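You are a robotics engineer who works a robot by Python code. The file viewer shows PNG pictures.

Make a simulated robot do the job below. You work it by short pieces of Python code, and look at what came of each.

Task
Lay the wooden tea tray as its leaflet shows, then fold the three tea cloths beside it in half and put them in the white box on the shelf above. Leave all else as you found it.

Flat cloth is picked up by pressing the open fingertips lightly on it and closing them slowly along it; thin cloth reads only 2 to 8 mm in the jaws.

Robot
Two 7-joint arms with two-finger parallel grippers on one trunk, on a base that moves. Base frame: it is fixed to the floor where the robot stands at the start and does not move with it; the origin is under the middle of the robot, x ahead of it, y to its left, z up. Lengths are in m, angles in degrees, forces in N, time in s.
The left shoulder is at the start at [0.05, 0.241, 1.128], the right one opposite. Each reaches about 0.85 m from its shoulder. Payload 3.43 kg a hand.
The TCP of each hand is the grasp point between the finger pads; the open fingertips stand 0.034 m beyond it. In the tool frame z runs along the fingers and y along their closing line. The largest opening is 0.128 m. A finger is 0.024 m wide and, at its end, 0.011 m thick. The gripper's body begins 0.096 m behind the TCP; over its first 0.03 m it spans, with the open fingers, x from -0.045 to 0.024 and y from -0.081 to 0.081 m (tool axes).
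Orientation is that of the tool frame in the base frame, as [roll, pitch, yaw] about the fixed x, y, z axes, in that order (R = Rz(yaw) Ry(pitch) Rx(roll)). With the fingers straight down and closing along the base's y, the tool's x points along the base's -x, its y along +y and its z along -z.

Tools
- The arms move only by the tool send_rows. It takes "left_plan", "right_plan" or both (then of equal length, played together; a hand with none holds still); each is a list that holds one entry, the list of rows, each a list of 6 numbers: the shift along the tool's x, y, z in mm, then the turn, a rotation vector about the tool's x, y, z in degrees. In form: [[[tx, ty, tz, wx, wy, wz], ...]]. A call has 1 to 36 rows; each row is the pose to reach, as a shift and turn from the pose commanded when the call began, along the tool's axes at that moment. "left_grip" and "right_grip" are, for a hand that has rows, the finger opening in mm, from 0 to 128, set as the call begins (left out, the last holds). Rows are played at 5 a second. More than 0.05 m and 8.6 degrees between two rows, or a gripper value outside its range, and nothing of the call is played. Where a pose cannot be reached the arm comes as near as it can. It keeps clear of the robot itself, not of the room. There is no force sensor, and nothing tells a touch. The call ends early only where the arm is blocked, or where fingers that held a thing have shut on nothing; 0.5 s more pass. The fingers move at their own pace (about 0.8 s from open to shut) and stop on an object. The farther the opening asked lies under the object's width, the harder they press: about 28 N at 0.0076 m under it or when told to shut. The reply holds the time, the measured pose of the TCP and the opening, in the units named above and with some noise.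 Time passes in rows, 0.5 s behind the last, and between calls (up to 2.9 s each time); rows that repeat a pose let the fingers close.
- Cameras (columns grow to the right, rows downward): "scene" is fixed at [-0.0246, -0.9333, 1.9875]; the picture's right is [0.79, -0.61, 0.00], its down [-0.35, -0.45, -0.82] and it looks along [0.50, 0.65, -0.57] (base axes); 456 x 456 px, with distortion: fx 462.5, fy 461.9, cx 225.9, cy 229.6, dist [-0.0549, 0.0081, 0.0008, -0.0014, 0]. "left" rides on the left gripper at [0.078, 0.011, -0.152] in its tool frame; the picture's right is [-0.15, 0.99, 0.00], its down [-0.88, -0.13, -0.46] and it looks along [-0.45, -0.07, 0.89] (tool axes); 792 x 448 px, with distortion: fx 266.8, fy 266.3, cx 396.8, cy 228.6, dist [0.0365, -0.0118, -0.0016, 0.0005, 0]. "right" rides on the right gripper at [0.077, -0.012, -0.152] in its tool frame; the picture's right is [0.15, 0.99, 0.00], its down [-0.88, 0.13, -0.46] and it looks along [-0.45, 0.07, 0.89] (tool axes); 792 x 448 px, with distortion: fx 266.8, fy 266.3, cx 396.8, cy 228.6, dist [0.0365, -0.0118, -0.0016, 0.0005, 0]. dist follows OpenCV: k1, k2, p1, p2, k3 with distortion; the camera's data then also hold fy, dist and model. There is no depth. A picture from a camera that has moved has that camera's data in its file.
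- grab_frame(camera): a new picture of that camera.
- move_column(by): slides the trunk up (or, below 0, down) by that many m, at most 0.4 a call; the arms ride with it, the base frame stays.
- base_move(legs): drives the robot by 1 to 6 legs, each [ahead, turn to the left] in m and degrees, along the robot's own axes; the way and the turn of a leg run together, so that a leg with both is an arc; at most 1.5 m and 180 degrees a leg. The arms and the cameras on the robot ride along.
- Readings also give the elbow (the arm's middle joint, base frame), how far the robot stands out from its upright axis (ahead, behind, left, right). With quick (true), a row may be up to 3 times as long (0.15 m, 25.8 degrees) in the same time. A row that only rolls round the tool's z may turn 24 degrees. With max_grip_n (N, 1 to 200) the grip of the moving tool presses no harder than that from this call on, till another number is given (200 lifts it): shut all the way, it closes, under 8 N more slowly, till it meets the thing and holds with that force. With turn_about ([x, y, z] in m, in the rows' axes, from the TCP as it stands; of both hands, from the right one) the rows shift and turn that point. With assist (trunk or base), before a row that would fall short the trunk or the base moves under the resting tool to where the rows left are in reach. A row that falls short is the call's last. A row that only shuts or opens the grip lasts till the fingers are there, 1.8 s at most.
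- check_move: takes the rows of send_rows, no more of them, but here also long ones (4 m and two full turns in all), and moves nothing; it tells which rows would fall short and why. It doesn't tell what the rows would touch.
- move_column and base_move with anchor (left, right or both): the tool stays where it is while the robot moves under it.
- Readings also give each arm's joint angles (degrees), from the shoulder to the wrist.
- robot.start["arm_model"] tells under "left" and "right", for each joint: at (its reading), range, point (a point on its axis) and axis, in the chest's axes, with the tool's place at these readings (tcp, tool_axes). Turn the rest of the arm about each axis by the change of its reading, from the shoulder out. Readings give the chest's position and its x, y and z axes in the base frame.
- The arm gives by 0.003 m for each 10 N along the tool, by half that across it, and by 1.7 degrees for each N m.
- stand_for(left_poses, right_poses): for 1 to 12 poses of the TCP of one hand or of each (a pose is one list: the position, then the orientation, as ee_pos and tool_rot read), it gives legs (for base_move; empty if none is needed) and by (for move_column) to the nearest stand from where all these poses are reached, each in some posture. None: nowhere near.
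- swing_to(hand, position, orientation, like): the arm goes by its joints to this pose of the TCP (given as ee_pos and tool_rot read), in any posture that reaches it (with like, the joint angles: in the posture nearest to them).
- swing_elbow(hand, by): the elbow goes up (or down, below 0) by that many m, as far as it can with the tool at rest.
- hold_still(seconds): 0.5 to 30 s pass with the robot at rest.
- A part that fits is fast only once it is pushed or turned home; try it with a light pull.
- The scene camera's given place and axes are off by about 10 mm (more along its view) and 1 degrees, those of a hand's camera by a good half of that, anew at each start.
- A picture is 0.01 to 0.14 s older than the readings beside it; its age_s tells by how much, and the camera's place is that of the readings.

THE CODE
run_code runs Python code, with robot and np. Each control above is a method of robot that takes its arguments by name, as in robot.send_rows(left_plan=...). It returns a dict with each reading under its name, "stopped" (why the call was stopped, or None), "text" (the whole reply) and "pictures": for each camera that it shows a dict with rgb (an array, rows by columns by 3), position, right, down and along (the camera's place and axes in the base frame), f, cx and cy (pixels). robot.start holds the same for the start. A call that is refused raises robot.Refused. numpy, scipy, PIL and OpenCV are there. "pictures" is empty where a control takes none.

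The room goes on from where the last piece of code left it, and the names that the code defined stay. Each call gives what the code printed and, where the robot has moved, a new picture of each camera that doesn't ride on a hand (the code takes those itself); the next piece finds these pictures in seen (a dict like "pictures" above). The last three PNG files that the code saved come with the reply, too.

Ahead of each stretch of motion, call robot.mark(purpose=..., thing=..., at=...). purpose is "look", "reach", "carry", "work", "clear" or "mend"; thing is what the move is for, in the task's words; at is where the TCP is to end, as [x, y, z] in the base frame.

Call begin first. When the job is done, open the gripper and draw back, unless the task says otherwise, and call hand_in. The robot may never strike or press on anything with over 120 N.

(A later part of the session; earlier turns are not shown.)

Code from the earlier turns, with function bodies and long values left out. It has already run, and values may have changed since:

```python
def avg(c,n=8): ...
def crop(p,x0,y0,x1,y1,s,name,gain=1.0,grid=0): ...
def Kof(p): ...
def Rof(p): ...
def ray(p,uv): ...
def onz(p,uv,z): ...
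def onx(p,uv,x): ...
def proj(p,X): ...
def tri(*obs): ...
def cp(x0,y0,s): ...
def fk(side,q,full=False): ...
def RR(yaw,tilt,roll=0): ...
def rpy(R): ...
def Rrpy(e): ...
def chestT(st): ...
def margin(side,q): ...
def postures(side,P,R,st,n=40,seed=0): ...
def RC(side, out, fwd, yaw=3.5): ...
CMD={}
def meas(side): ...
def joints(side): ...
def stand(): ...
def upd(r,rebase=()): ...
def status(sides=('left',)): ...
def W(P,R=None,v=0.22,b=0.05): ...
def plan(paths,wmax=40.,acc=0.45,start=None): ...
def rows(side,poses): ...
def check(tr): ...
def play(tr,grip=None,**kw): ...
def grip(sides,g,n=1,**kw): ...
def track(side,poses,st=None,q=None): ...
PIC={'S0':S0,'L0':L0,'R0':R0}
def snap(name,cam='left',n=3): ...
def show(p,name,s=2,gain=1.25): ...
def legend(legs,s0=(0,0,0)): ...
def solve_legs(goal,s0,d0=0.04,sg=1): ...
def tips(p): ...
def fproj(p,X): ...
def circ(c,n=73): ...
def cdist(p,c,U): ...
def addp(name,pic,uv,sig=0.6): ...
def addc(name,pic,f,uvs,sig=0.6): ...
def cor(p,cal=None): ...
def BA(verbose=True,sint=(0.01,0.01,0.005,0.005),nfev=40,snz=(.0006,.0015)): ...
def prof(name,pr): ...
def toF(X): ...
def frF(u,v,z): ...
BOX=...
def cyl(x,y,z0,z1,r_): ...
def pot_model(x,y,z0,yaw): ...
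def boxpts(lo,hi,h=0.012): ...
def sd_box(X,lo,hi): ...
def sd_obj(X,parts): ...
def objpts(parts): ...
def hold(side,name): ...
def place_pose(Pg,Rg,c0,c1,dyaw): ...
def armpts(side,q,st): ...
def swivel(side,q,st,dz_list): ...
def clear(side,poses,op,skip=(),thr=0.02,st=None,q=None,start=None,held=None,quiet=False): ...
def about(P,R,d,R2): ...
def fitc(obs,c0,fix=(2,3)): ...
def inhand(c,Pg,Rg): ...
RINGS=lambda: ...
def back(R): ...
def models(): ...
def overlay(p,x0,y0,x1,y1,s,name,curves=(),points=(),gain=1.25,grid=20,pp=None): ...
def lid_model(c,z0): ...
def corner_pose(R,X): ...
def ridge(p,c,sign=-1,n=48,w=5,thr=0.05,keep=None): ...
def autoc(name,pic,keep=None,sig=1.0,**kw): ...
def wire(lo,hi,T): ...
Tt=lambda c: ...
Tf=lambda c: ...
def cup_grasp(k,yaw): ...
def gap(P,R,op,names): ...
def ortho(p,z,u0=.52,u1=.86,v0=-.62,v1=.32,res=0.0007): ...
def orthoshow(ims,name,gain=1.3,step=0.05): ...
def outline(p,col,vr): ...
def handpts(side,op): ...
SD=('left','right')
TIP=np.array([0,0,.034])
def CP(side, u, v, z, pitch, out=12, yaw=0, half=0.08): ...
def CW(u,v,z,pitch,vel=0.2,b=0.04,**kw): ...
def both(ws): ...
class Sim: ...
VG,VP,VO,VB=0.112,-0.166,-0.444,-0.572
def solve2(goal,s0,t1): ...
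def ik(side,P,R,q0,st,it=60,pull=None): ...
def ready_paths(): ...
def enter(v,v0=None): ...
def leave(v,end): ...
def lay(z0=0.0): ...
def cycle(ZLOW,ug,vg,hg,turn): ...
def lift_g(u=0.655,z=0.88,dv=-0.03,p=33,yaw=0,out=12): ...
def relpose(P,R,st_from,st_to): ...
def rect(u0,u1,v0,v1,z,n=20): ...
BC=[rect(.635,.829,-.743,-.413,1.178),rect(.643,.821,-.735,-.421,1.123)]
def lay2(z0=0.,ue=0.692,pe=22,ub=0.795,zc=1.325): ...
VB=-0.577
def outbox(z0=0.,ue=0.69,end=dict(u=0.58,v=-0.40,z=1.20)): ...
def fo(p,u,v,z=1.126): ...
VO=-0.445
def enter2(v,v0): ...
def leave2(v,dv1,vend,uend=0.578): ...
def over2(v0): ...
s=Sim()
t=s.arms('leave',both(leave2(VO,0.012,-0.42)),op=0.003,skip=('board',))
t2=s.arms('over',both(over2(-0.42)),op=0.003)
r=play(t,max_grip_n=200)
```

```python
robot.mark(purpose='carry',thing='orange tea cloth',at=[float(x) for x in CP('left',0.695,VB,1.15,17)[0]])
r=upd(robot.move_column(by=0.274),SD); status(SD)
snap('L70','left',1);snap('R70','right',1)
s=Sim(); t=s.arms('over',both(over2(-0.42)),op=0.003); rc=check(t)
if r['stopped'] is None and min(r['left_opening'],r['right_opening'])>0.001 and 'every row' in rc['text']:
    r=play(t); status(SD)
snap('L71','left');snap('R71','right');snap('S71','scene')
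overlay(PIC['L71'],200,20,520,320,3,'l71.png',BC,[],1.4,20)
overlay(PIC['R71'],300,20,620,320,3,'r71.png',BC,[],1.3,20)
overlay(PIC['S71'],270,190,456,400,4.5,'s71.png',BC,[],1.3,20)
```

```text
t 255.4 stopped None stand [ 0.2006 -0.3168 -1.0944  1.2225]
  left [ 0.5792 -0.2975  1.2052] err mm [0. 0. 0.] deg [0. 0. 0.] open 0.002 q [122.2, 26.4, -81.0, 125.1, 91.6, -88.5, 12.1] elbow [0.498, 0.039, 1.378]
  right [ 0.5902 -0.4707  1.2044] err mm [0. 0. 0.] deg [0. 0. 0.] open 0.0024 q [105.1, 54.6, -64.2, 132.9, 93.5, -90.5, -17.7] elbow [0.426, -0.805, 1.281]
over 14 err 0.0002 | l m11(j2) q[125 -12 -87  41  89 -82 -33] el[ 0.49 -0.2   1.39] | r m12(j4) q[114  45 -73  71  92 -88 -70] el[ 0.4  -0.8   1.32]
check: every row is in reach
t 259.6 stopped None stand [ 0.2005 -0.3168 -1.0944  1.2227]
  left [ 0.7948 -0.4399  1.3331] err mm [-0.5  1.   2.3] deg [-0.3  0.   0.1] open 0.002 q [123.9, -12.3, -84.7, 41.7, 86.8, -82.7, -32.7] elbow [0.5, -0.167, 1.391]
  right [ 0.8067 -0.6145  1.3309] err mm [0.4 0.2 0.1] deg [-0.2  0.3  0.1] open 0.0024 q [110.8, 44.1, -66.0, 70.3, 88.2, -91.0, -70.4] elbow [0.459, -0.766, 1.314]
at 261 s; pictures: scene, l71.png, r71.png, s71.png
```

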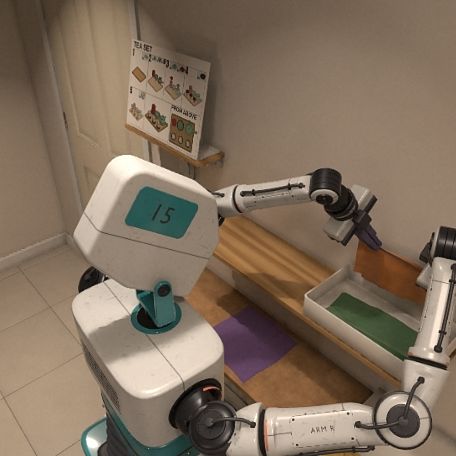

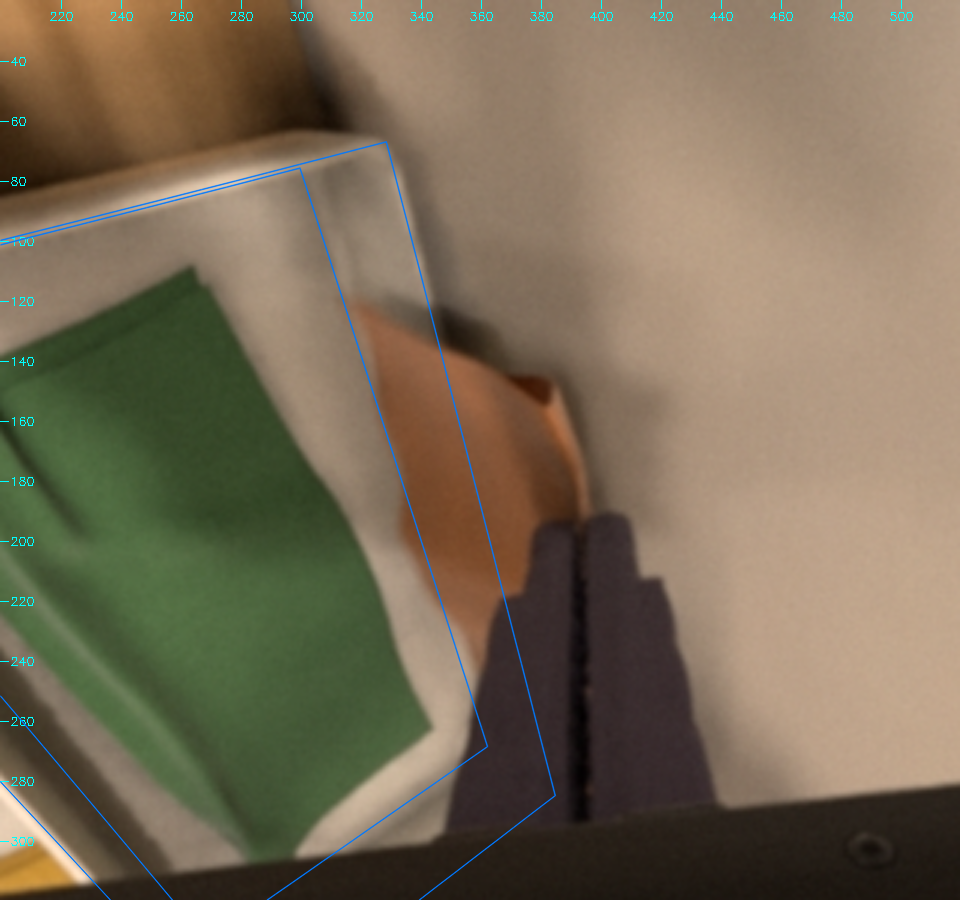

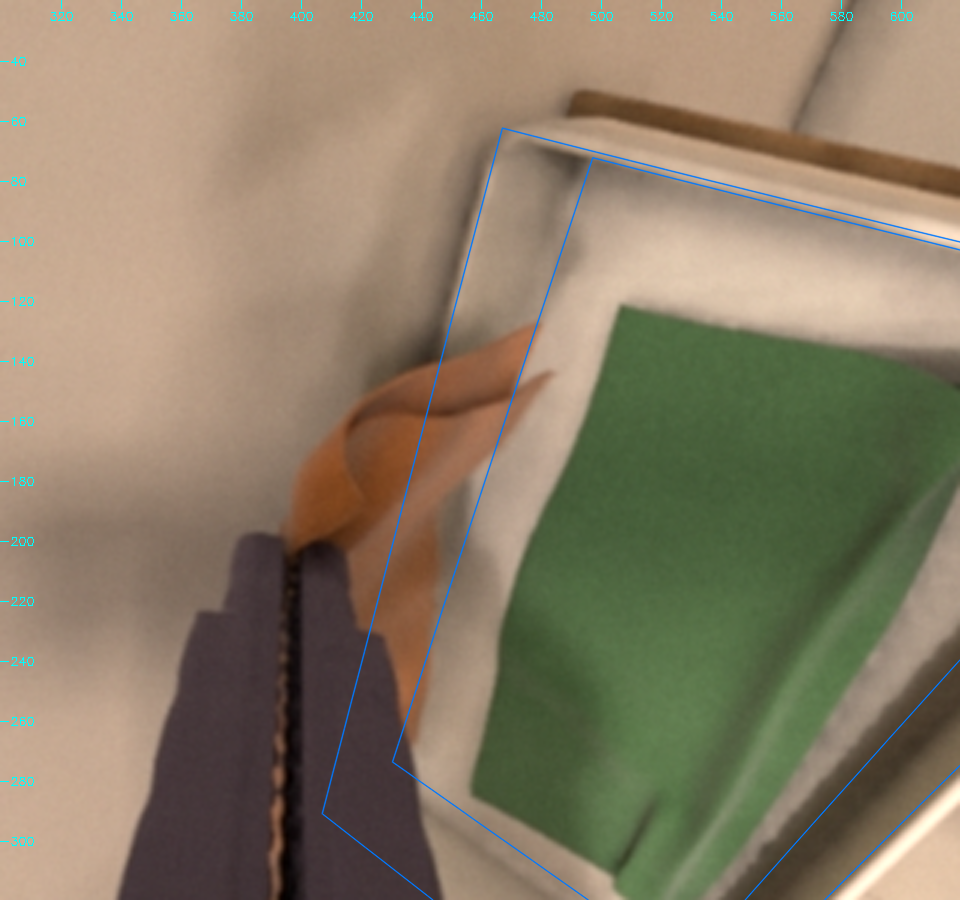

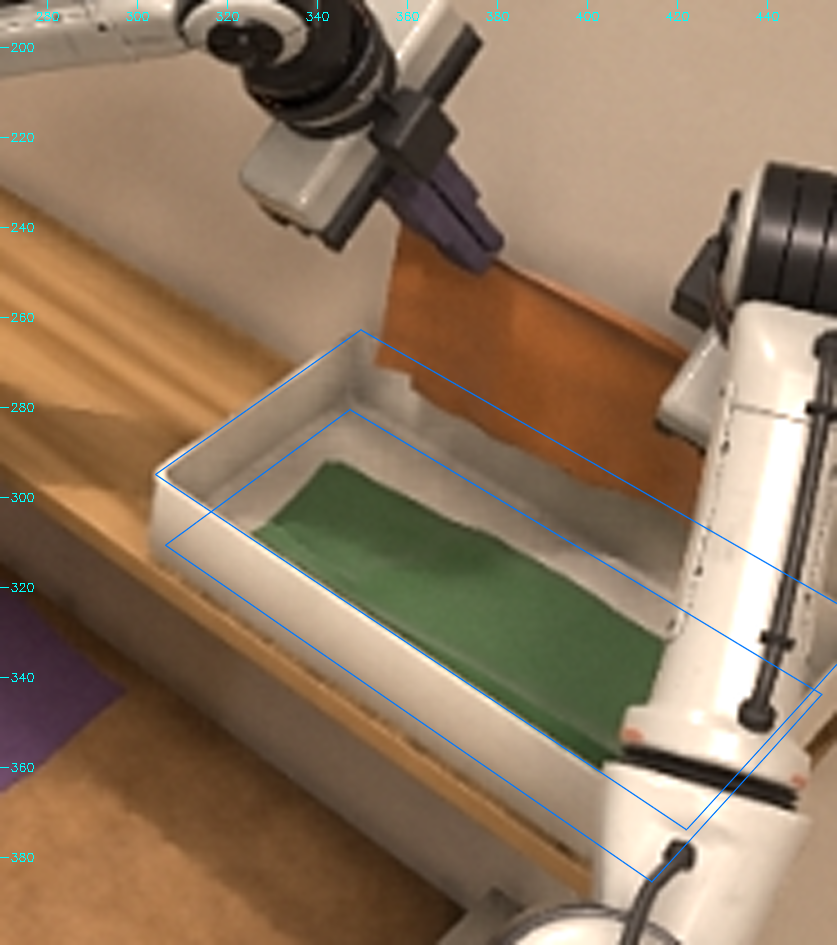

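```python
X=tri((cor(PIC['L71']),(316,119)),(cor(PIC['S71']),(353,270))); print(toF(X[0]).round(3),X[1])
for z in (1.175,1.185,1.195): print(toF(onz(cor(PIC['S71']),(361,276),z)).round(3))
s=Sim(); t2=s.arms('lay',both([CW(0.786,VB,1.262,35,vel=0.07,b=0.012),CW(0.70,VB,1.148,19,vel=0.07)]),op=0.018)
r=play(t2); status(SD)
snap('L72','left');snap('R72','right');snap('S72','scene')
orthoshow([ortho(PIC['L72'],1.133,u0=.62,u1=.85,v0=-.77,v1=-.39,res=0.0004),ortho(PIC['R72'],1.133,u0=.62,u1=.85,v0=-.77,v1=-.39,res=0.0004)],'o72.png',1.6)
overlay(PIC['S72'],270,220,456,400,5,'s72.png',[],[],1.3,20)
```

```text
[ 0.793 -0.448  1.194] [array([-0.9, -0.4]), array([ 0.3, -0.1])]
[ 0.809 -0.465  1.175]
[ 0.798 -0.471  1.185]
[ 0.787 -0.477  1.195]
lay 14 err 0.0002 | l m11(j2) q[111  -4 -86  66  93 -85 -15] el[ 0.53 -0.16  1.34] | r m21(j6) q[100  56 -72  89  97 -94 -61] el[ 0.37 -0.83  1.26]
      near: lfinger-shelf 20@13, rfinger-shelf 20@13, rfinger-boxF 21@13, lfinger-boxF 21@13
t 264.2 stopped None stand [ 0.2004 -0.3169 -1.0944  1.2229]
  left [ 0.7188 -0.445   1.1812] err mm [0.2 0.7 1.8] deg [-0.3 -0.3  0.2] open 0.002 q [110.8, -3.9, -84.8, 66.5, 92.0, -85.0, -14.8] elbow [0.542, -0.1231, 1.334]
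  right [ 0.7293 -0.6195  1.1797] err mm [-0.2 -0.   0.3] deg [ 0.3 -0.1  0. ] open 0.0024 q [98.4, 55.9, -69.5, 89.5, 96.0, -94.9, -60.7] elbow [0.427, -0.808, 1.258]
at 264 s; pictures: scene, o72.png, s72.png
```

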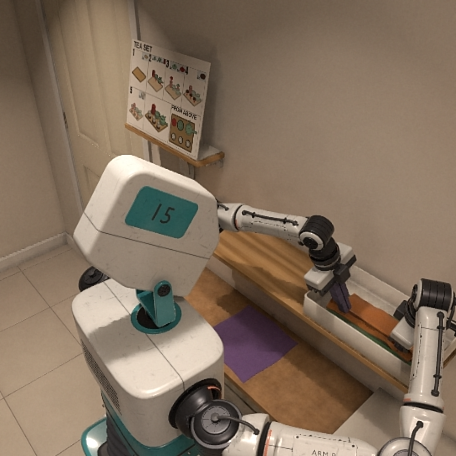

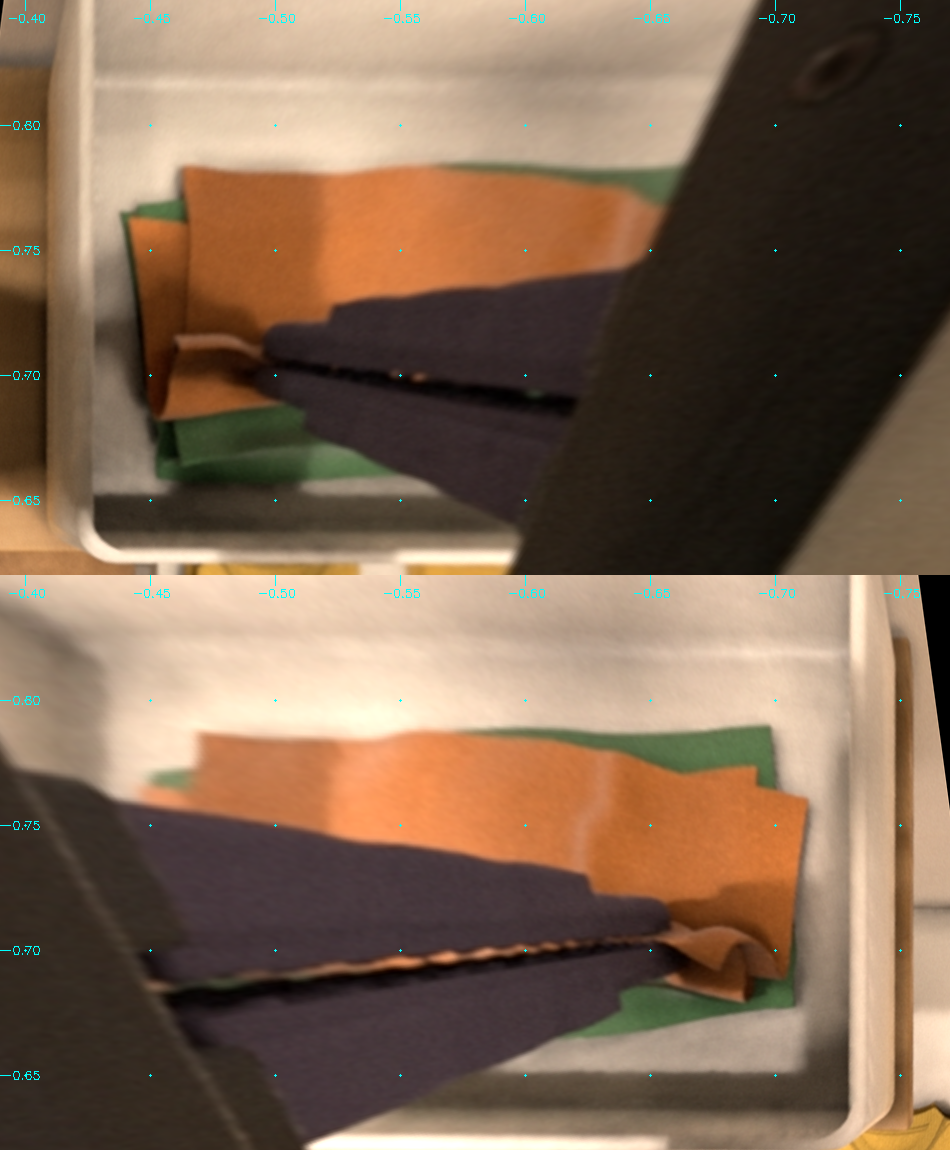

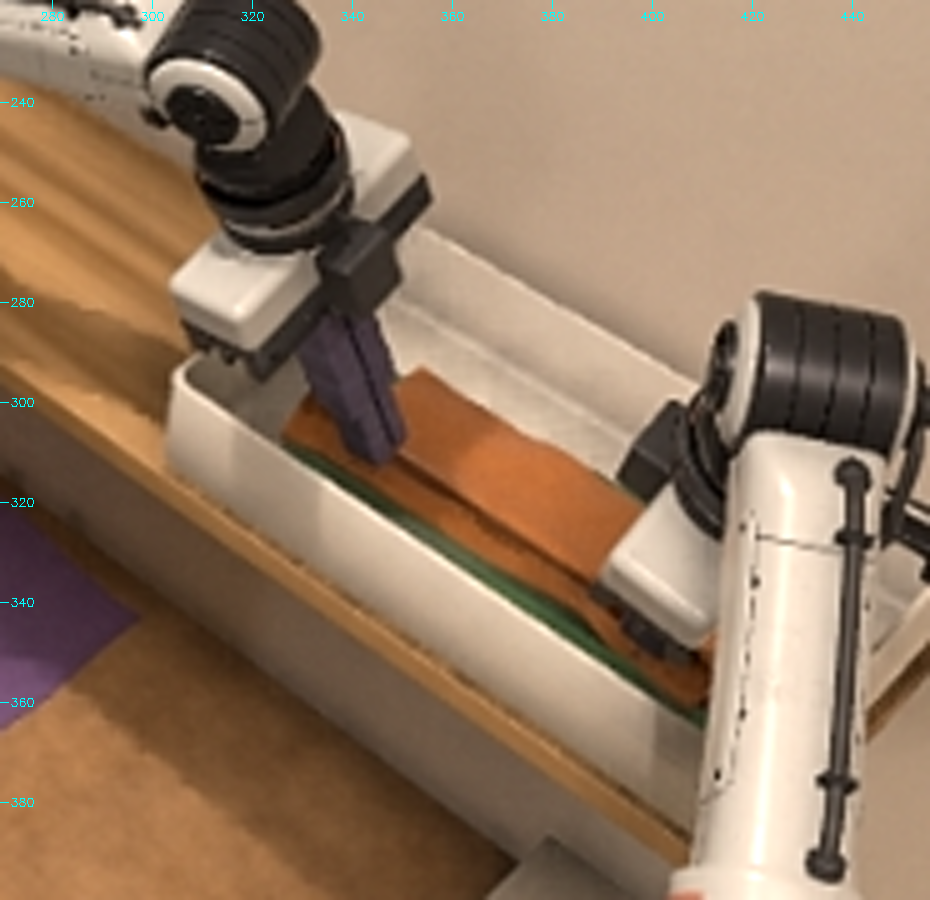

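```python
crop(PIC['L72'],340,80,520,300,4.5,'l72.png',1.7,20);crop(PIC['R72'],270,90,470,330,4,'r72.png',1.6,20)
for p_ in (8,12,16,20,25):
    for z_ in (1.152,1.16,1.168):
        out=[]
        for u_ in (0.66,0.667,0.674,0.681):
            P,R=CP('left',u_,VB,z_,p_); H=handpts('left',0.016)
            out.append(round(1000*min(sd_box(X@R.T+P,*BOX['boxF']).min()-r_ for X,r_ in H.values())))
        print(p_,z_,out)
```

```text
8 1.152 [-2, 0, 5, 12]
8 1.16 [-1, 6, 9, 14]
8 1.168 [0, 7, 14, 20]
12 1.152 [-2, 0, 3, 9]
12 1.16 [-2, 4, 7, 12]
12 1.168 [-1, 6, 13, 17]
16 1.152 [-2, 0, 0, 7]
16 1.16 [-2, 3, 4, 9]
16 1.168 [-1, 5, 12, 14]
20 1.152 [-2, -2, -2, 4]
20 1.16 [-2, 1, 1, 7]
20 1.168 [-2, 4, 9, 11]
25 1.152 [-2, -2, -2, 1]
25 1.16 [-2, -1, -2, 4]
25 1.168 [-2, 2, 6, 8]
at 264 s; pictures: l72.png, r72.png
```

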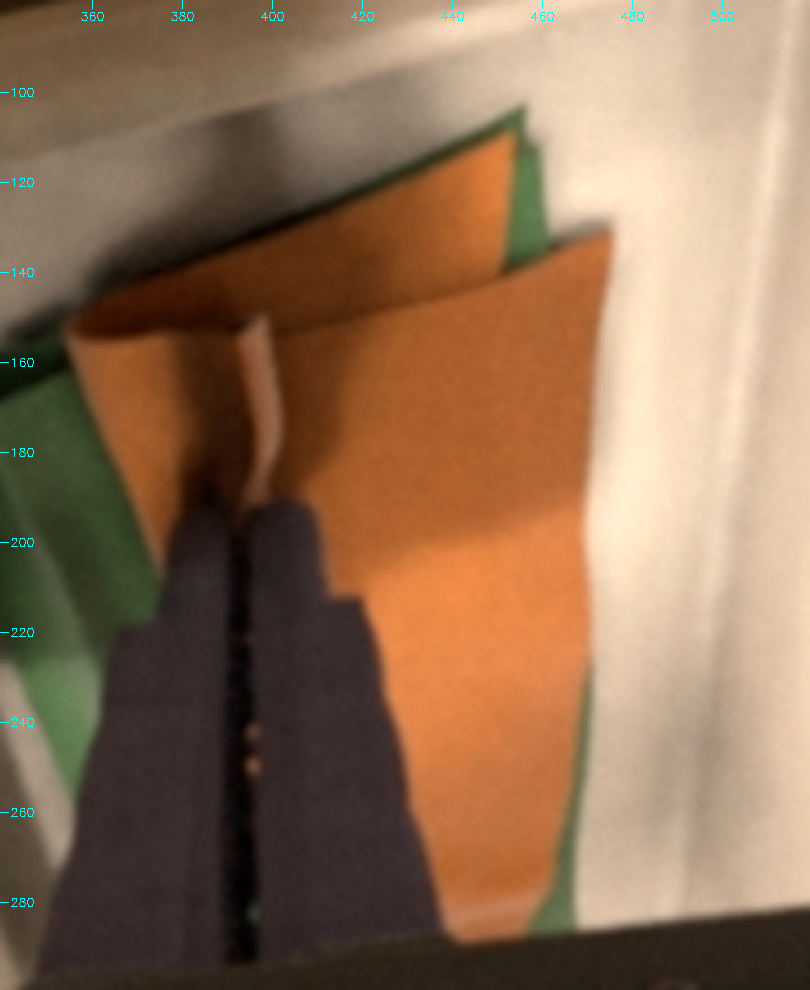

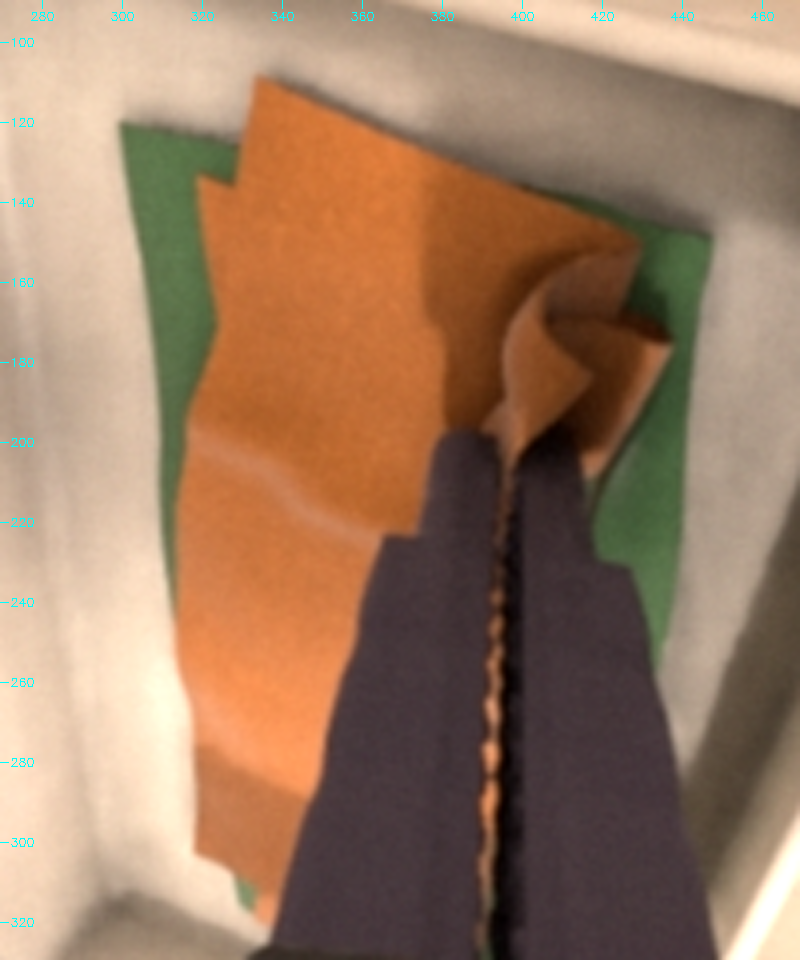

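```python
s=Sim(); t2=s.arms('draw',both([CW(0.674,VB,1.166,15,vel=0.05)]),op=0.016)
r=play(t2); status(SD)
snap('L73','left');snap('R73','right');snap('S73','scene')
orthoshow([ortho(PIC['L73'],1.133,u0=.62,u1=.85,v0=-.77,v1=-.39,res=0.0004),ortho(PIC['R73'],1.133,u0=.62,u1=.85,v0=-.77,v1=-.39,res=0.0004)],'o73.png',1.6)
crop(PIC['L73'],340,80,520,300,4.5,'l73.png',1.7,20);crop(PIC['R73'],270,90,470,330,4,'r73.png',1.6,20)
```

```text
draw 4 err 0.0002 | l m18(j2) q[112  -5 -82  65  96 -89 -15] el[ 0.53 -0.16  1.34] | r m15(j6) q[ 104   56  -73   89  101 -100  -59] el[ 0.37 -0.83  1.27]
      near: rfinger-boxF 9@2, lfinger-boxF 9@2, lfinger-shelf 24@0, rfinger-shelf 24@0
t 265.4 stopped None stand [ 0.2005 -0.3167 -1.0944  1.2229]
  left [ 0.696  -0.4465  1.1997] err mm [1.2 0.7 1.6] deg [-0.2 -0.4  0. ] open 0.002 q [112.1, -4.6, -81.8, 65.3, 95.7, -89.1, -14.5] elbow [0.538, -0.127, 1.3411]
  right [ 0.7059 -0.6205  1.1994] err mm [0.1 0.5 1.3] deg [ 0.  -0.2  0.1] open 0.0024 q [101.1, 55.3, -68.5, 88.8, 99.1, -101.5, -58.9] elbow [0.428, -0.807, 1.267]
at 265 s; pictures: scene, o73.png, l73.png, r73.png
```

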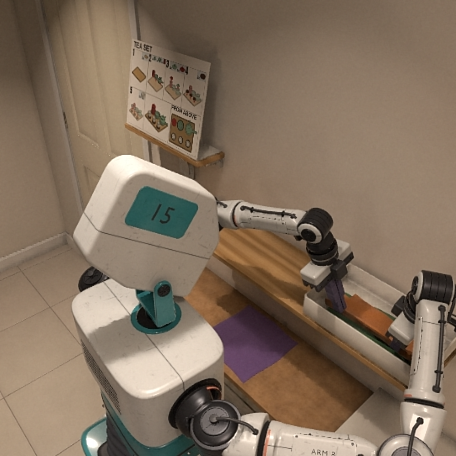

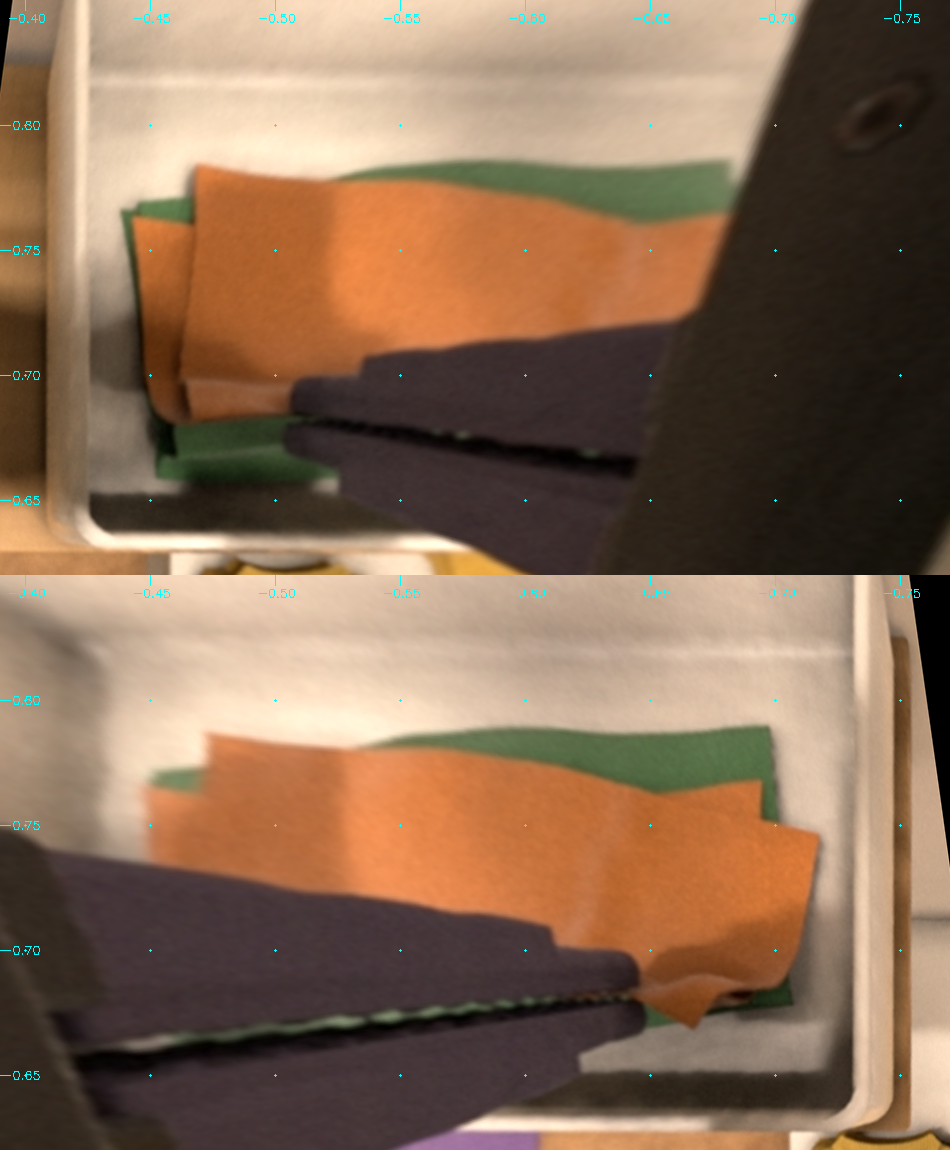

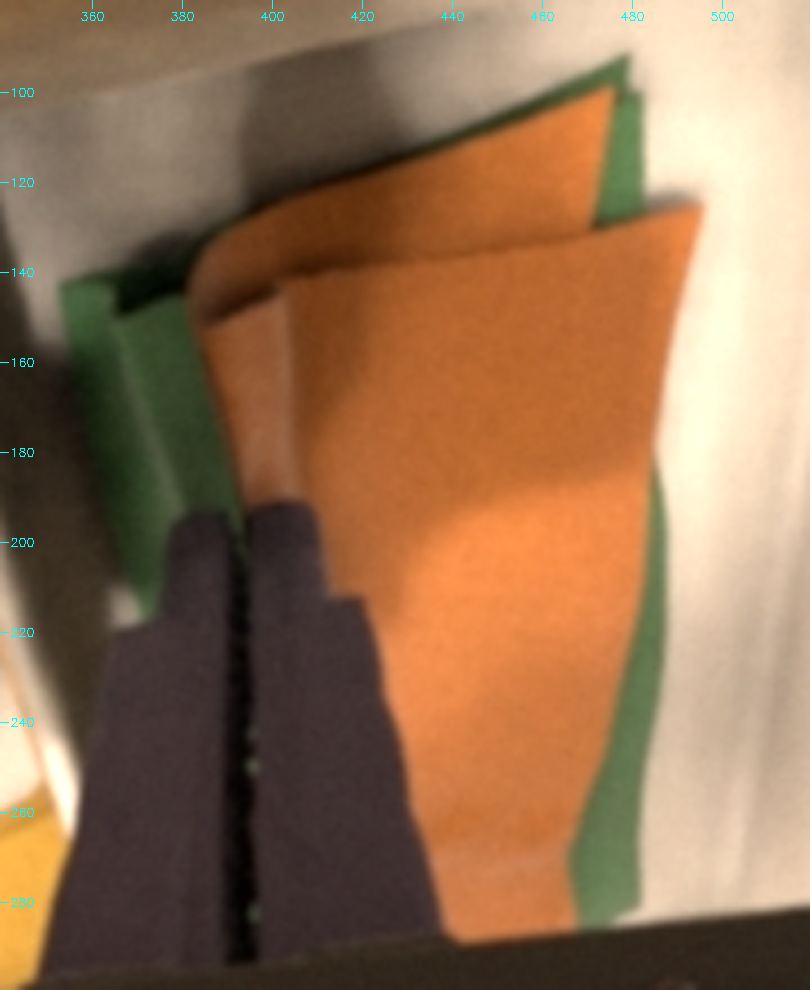

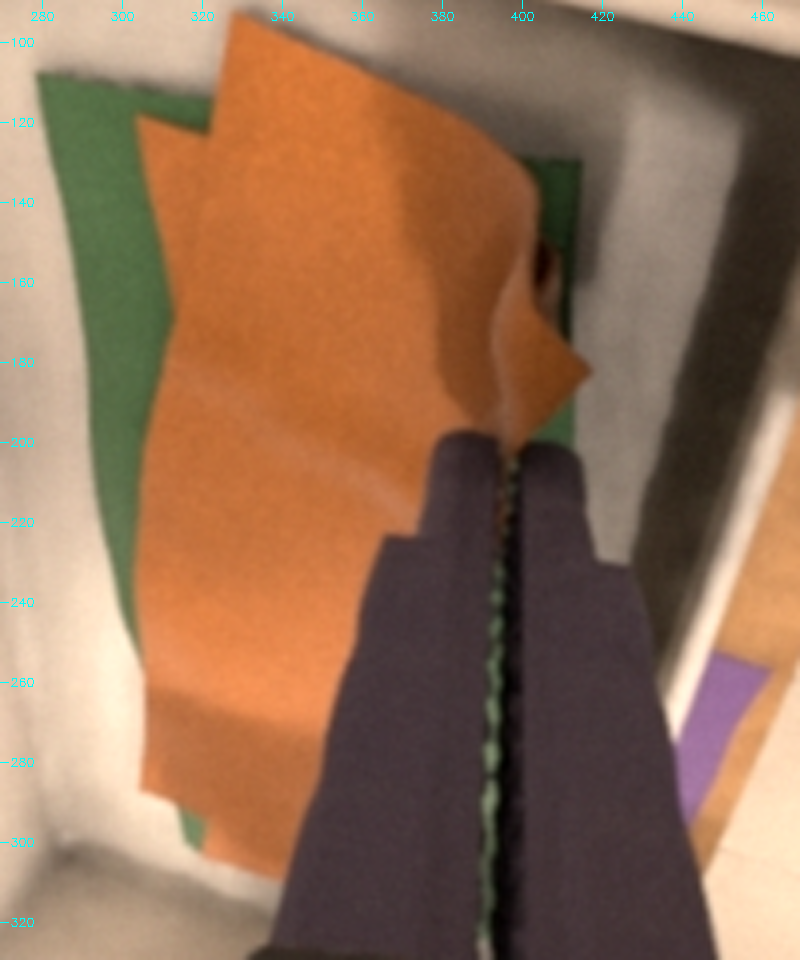

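```python
s=Sim(); t=s.arms('up',both([CW(0.669,VB,1.19,17,vel=0.06,b=0.01),CW(0.65,VB+0.005,1.23,24,vel=0.12)]),op=0.016)
robot.mark(purpose='clear',thing='orange tea cloth',at=[float(x) for x in t['left'][-1][0]])
grip(SD,16); status(SD)
r=play(t); status(SD)
snap('L74','left');snap('R74','right');snap('S74','scene')
orthoshow([ortho(PIC['L74'],1.133,u0=.62,u1=.85,v0=-.77,v1=-.39,res=0.0004),ortho(PIC['R74'],1.133,u0=.62,u1=.85,v0=-.77,v1=-.39,res=0.0004)],'o74.png',1.6)
crop(PIC['L74'],330,70,520,300,4.2,'l74.png',1.7,20);crop(PIC['R74'],280,70,480,330,3.8,'r74.png',1.6,20)
```

```text
up 5 err 0.0002 | l m18(j2) q[120  -3 -80  73  94 -91  -9] el[ 0.51 -0.15  1.38] | r m14(j6) q[ 111   60  -70   96  102 -100  -55] el[ 0.34 -0.84  1.29]
      near: rfinger-boxF 12@0, lfinger-boxF 12@0
t 266.1 stopped None stand [ 0.2005 -0.3167 -1.0944  1.2229]
  left [ 0.6954 -0.4456  1.1997] err mm [0.6 1.6 1.6] deg [-0.2 -0.4  0.1] open 0.016 q [112.1, -4.4, -81.8, 65.6, 95.7, -89.1, -14.3] elbow [0.538, -0.125, 1.341]
  right [ 0.7054 -0.6217  1.1993] err mm [-0.4 -0.7  1.2] deg [ 0.  -0.2  0. ] open 0.0163 q [101.1, 55.5, -68.4, 88.9, 99.1, -101.5, -59.0] elbow [0.427, -0.807, 1.267]
t 267.7 stopped None stand [ 0.2006 -0.3166 -1.0944  1.2227]
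  left [ 0.6659 -0.4435  1.2617] err mm [0.2 0.5 1.3] deg [-0.1 -0.2  0.1] open 0.016 q [120.6, -3.0, -80.0, 72.8, 94.7, -91.1, -8.7] elbow [0.518, -0.118, 1.383]
  right [ 0.6763 -0.617   1.2615] err mm [-0.3  0.8  1.1] deg [-0.  -0.1 -0.1] open 0.0163 q [106.1, 59.0, -63.0, 96.5, 100.0, -102.6, -54.7] elbow [0.406, -0.819, 1.28]
at 268 s; pictures: scene, o74.png, l74.png, r74.png
```

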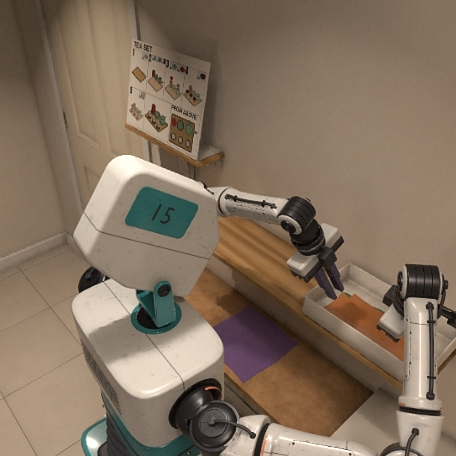

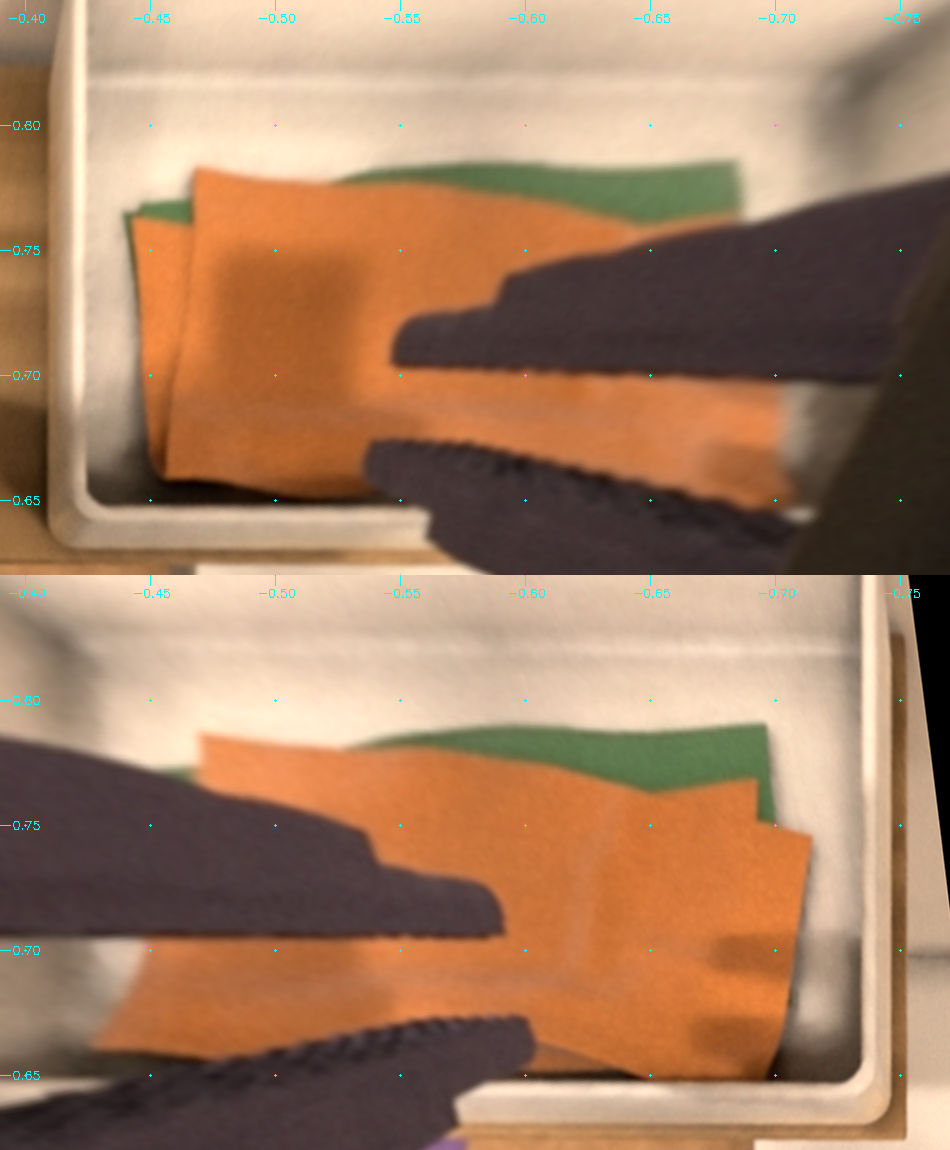

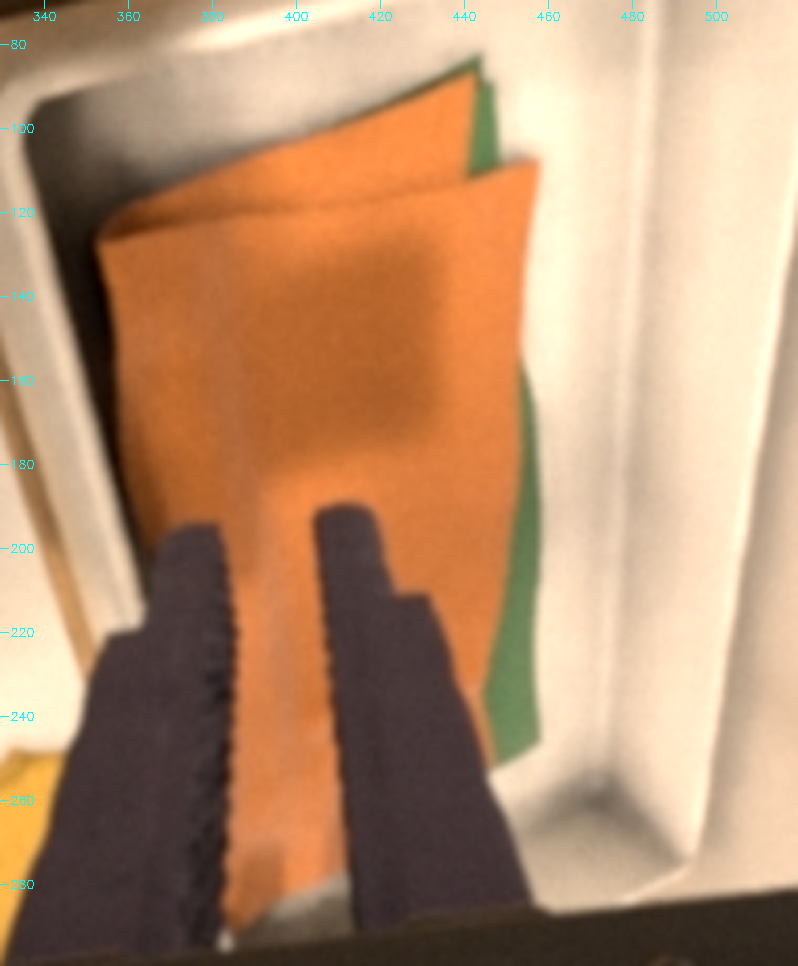

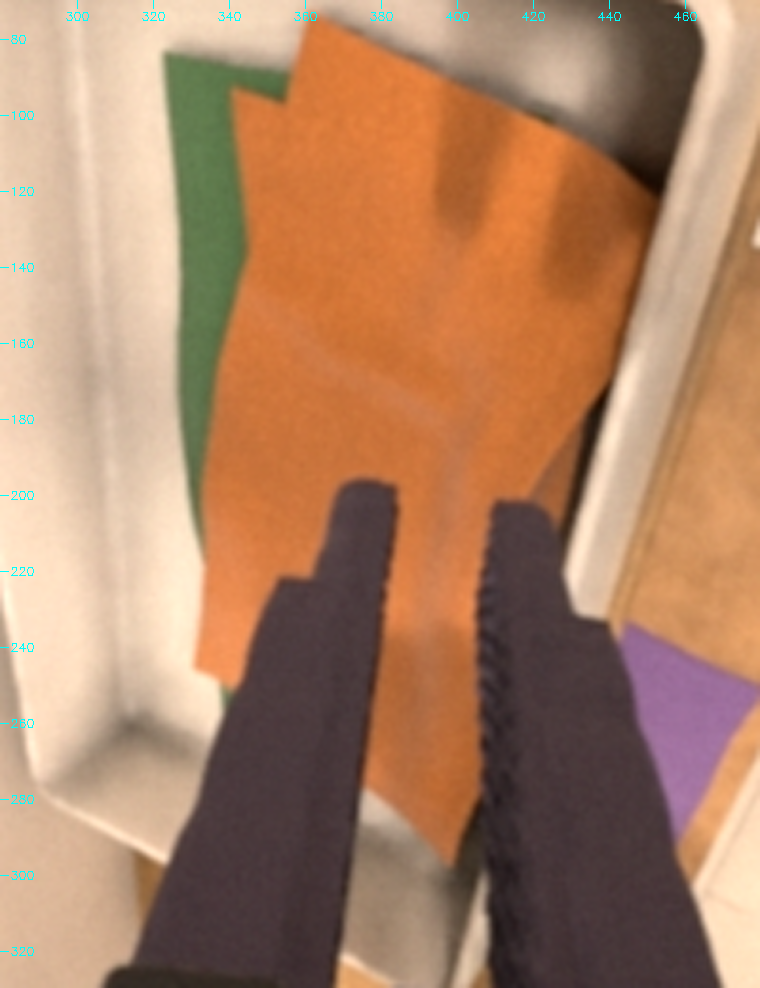

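```python
for vend,uend in [(-0.24,0.578),(-0.28,0.578),(-0.2,0.578)]:
    print(vend); s=Sim(); t=s.arms('out',both([CW(0.595,VB+0.10,1.23,30,vel=0.22,b=0.05),CW(uend,vend,1.172,33,vel=0.22)]),op=0.05); s.column(-0.275,op=0.05)
    s.arms('enter',both(enter2(VP,vend)),op=0.05,skip=('board',)); s.arms('leave',both(leave2(VP,-0.012,vend)),op=0.003,skip=('board',)); s.column(0.274,op=0.003); s.arms('over',both(over2(vend)),op=0.003)
```

```text
-0.24
out 11 err 0.0001 | l m5(j4) q[116  67 -71 139  99 -91 -14] el[0.39 0.17 1.29] | r m13(j6) q[115  18 -76 119  87 -89   6] el[ 0.47 -0.67  1.35]
column 10 err 0.0000 | l m5(j4) q[116  67 -71 139  99 -91 -14] el[0.39 0.17 1.01] | r m25(j4) q[115  18 -76 119  87 -89   6] el[ 0.47 -0.67  1.08]
      near: lfinger-shelf 20@2, rfinger-shelf 20@2
enter 12 err 0.0001 | l m5(j4) q[ 97  58 -86  93 104 -92 -49] el[0.45 0.14 0.97] | r m17(j2) q[ 96  -6 -84  57  98 -88 -31] el[ 0.52 -0.55  0.98]
      near: rwrist6-shelf 22@6, lwrist6-shelf 23@7, rfore-shelf 26@6, lfore-shelf 29@7
leave 12 err 0.0002 | l m5(j4) q[117  67 -71 139 100 -91 -14] el[0.39 0.17 1.02] | r m18(j2) q[117  18 -77 119  88 -88   6] el[ 0.47 -0.67  1.09]
      near: rwrist6-shelf 20@2, lwrist6-shelf 24@2, rfore-shelf 27@1, lfore-shelf 30@1
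column 10 err 0.0000 | l m5(j4) q[117  67 -71 139 100 -91 -14] el[0.39 0.17 1.29] | r m25(j4) q[117  18 -77 119  88 -88   6] el[ 0.47 -0.67  1.36]
over 17 err 0.0001 | l m6(j4) q[125 -13 -88  41  90 -81 -33] el[ 0.49 -0.2   1.39] | r m17(j6) q[116  46 -75  71  94 -87 -70] el[ 0.4  -0.8   1.33]
-0.28
out 10 err 0.0001 | l m6(j4) q[116  57 -73 138  97 -91  -6] el[0.43 0.14 1.31] | r m13(j6) q[113  26 -75 124  88 -89   3] el[ 0.46 -0.71  1.34]
      near: rfinger-boxF 31@7, rfinger-boxL 31@7
column 10 err 0.0000 | l m6(j4) q[116  57 -73 138  97 -91  -6] el[0.43 0.14 1.03] | r m20(j4) q[113  26 -75 124  88 -89   3] el[ 0.46 -0.71  1.07]
      near: lfinger-shelf 20@2, rfinger-shelf 20@2
enter 12 err 0.0002 | l m6(j4) q[ 97  58 -86  93 104 -92 -49] el[0.45 0.14 0.97] | r m17(j2) q[ 96  -6 -83  57  98 -88 -31] el[ 0.52 -0.55  0.98]
      near: rwrist6-shelf 21@6, lwrist6-shelf 24@7, rfore-shelf 27@7, lfore-shelf 29@7
leave 13 err 0.0002 | l m6(j4) q[118  57 -72 138  97 -91  -5] el[0.43 0.14 1.04] | r m18(j2) q[116  26 -76 124  89 -88   3] el[ 0.46 -0.71  1.08]
      near: rwrist6-shelf 20@2, lwrist6-shelf 24@2, rfore-shelf 28@1, lfore-shelf 30@1
column 10 err 0.0000 | l m6(j4) q[118  57 -72 138  97 -91  -5] el[0.43 0.14 1.31] | r m20(j4) q[116  26 -76 124  89 -88   3] el[ 0.46 -0.71  1.35]
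over 16 err 0.0001 | l m7(j4) q[125 -13 -88  41  90 -81 -33] el[ 0.49 -0.2   1.39] | r m16(j6) q[116  46 -75  71  94 -87 -70] el[ 0.4  -0.8   1.33]
-0.2
out 12 err 0.0001 | l m5(j4) q[115  76 -70 139 101 -91 -23] el[0.35 0.2  1.27] | r m13(j6) q[116  10 -78 114  86 -88   8] el[ 0.48 -0.63  1.36]
column 10 err 0.0000 | l m5(j4) q[115  76 -70 139 101 -91 -23] el[0.35 0.2  0.99] | r m27(j6) q[116  10 -78 114  86 -88   8] el[ 0.48 -0.63  1.09]
      near: lfinger-shelf 20@2, rfinger-shelf 20@2
enter 11 err 0.0001 | l m6(j4) q[ 98  58 -86  93 104 -92 -49] el[0.45 0.14 0.97] | r m17(j2) q[ 97  -6 -84  57  99 -87 -31] el[ 0.52 -0.55  0.98]
      near: rwrist6-shelf 20@5, lwrist6-shelf 24@6, rfore-shelf 27@6, lfore-shelf 29@6
leave 11 err 0.0002 | l m6(j4) q[116  76 -70 138 102 -91 -23] el[0.35 0.2  0.99] | r m18(j2) q[118  11 -79 114  87 -87   8] el[ 0.48 -0.63  1.1 ]
      near: rwrist6-shelf 19@2, lwrist6-shelf 24@2, rfore-shelf 27@1, lfore-shelf 30@1
column 10 err 0.0000 | l m6(j4) q[116  76 -70 138 102 -91 -23] el[0.35 0.2  1.27] | r m28(j6) q[118  11 -79 113  87 -87   8] el[ 0.48 -0.63  1.37]
over 18 err 0.0001 | l m6(j4) q[125 -13 -88  41  91 -81 -33] el[ 0.48 -0.2   1.39] | r m17(j6) q[116  46 -75  71  94 -87 -70] el[ 0.4  -0.8   1.33]
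at 268 s; pictures: none, as the robot has not moved
```

```python
robot.mark(purpose='reach',thing='purple tea cloth',at=[float(x) for x in CP('left',0.691,VP,0.762,0)[0]])
s=Sim(); t=s.arms('out',both([CW(0.60,VB+0.11,1.23,27,vel=0.22,b=0.05),CW(0.574,-0.24,1.168,27,vel=0.22)]),op=0.048); rc=check(t)
s.column(-0.275,op=0.048); s.arms('enter',both(enter2(VP,-0.24)),op=0.048,skip=('board',))
if 'every row' in rc['text']:
    r=play(t,48); status(SD)
    s=Sim(); s.column(-0.275,op=0.048)
snap('S75','scene'); overlay(PIC['S75'],270,220,456,400,5,'s75.png',[],[],1.2,20)
```

```text
out 11 err 0.0001 | l m9(j4) q[115  65 -72 135 104 -93 -15] el[0.4  0.17 1.29] | r m13(j6) q[115  18 -77 115  93 -88   3] el[ 0.47 -0.67  1.35]
      near: rfinger-boxF 32@7, rfinger-boxL 32@7
check: every row is in reach
column 10 err 0.0000 | l m9(j4) q[116  65 -73 135 104 -92 -15] el[0.4  0.17 1.02] | r m27(j6) q[115  18 -77 115  93 -88   3] el[ 0.47 -0.67  1.08]
      near: lfinger-shelf 24@2, rfinger-shelf 24@2
enter 12 err 0.0001 | l m10(j4) q[ 98  58 -86  93 104 -92 -49] el[0.45 0.14 0.97] | r m17(j2) q[ 97  -6 -85  57  99 -87 -31] el[ 0.52 -0.55  0.99]
      near: rwrist6-shelf 22@6, lwrist6-shelf 23@7, rfore-shelf 26@6, lfore-shelf 29@7
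t 270.3 stopped None stand [ 0.2006 -0.3168 -1.0944  1.2228]
  left [ 0.5662 -0.1171  1.1978] err mm [-1.2  0.4  0.2] deg [-0.2 -0.4  0.2] open 0.0479 q [113.9, 65.6, -70.4, 135.0, 103.3, -93.0, -14.9] elbow [0.39, 0.195, 1.288]
  right [ 0.5788 -0.2909  1.1982] err mm [0.5 0.4 0.6] deg [-0.1 -0.1 -0. ] open 0.0485 q [112.0, 17.0, -74.0, 114.8, 90.8, -91.2, 3.0] elbow [0.523, -0.637, 1.341]
column 10 err 0.0000 | l m9(j4) q[115  65 -72 135 104 -93 -15] el[0.4  0.17 1.01] | r m24(j6) q[112  17 -74 115  91 -91   3] el[ 0.48 -0.67  1.07]
      near: lfinger-shelf 24@2, rfinger-shelf 24@2
at 270 s; pictures: scene, s75.png
```

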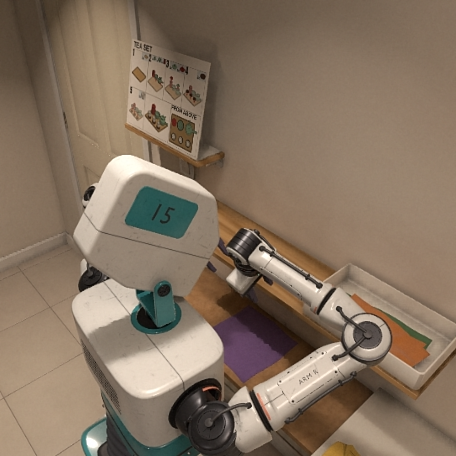

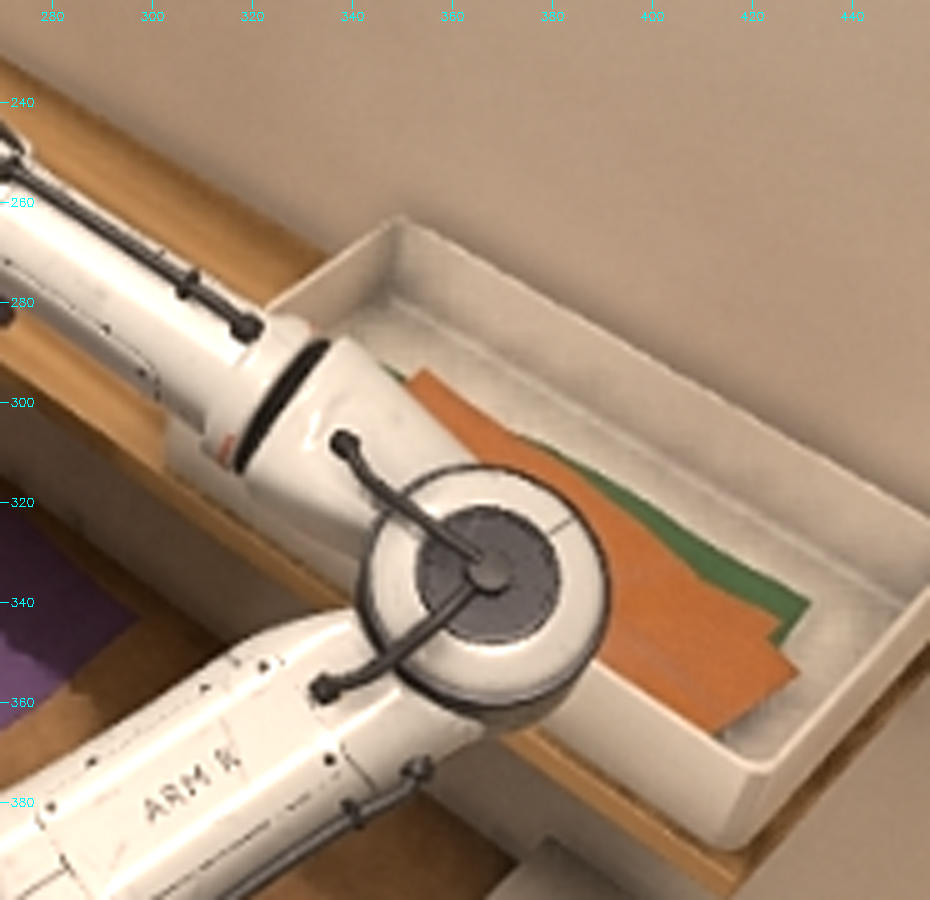

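```python
r=upd(robot.move_column(by=-0.275),SD); status(SD)
snap('L76','left');snap('R76','right');snap('S76','scene')
orthoshow([ortho(PIC['L76'],0.761,v0=-.36,v1=0.04,res=0.0005),ortho(PIC['R76'],0.761,v0=-.36,v1=0.04,res=0.0005)],'o76.png',1.7)
```

```text
t 274.2 stopped None stand [ 0.2005 -0.3168 -1.0944  0.9487]
  left [ 0.5663 -0.1176  0.9232] err mm [0. 0. 0.] deg [0. 0. 0.] open 0.0479 q [114.3, 65.5, -70.9, 135.1, 103.3, -92.7, -14.8] elbow [0.39, 0.195, 1.014]
  right [ 0.5788 -0.291   0.9245] err mm [0. 0. 0.] deg [0. 0. 0.] open 0.0485 q [112.2, 17.2, -74.1, 114.8, 90.9, -90.9, 2.9] elbow [0.522, -0.637, 1.068]
at 274 s; pictures: scene, o76.png
```

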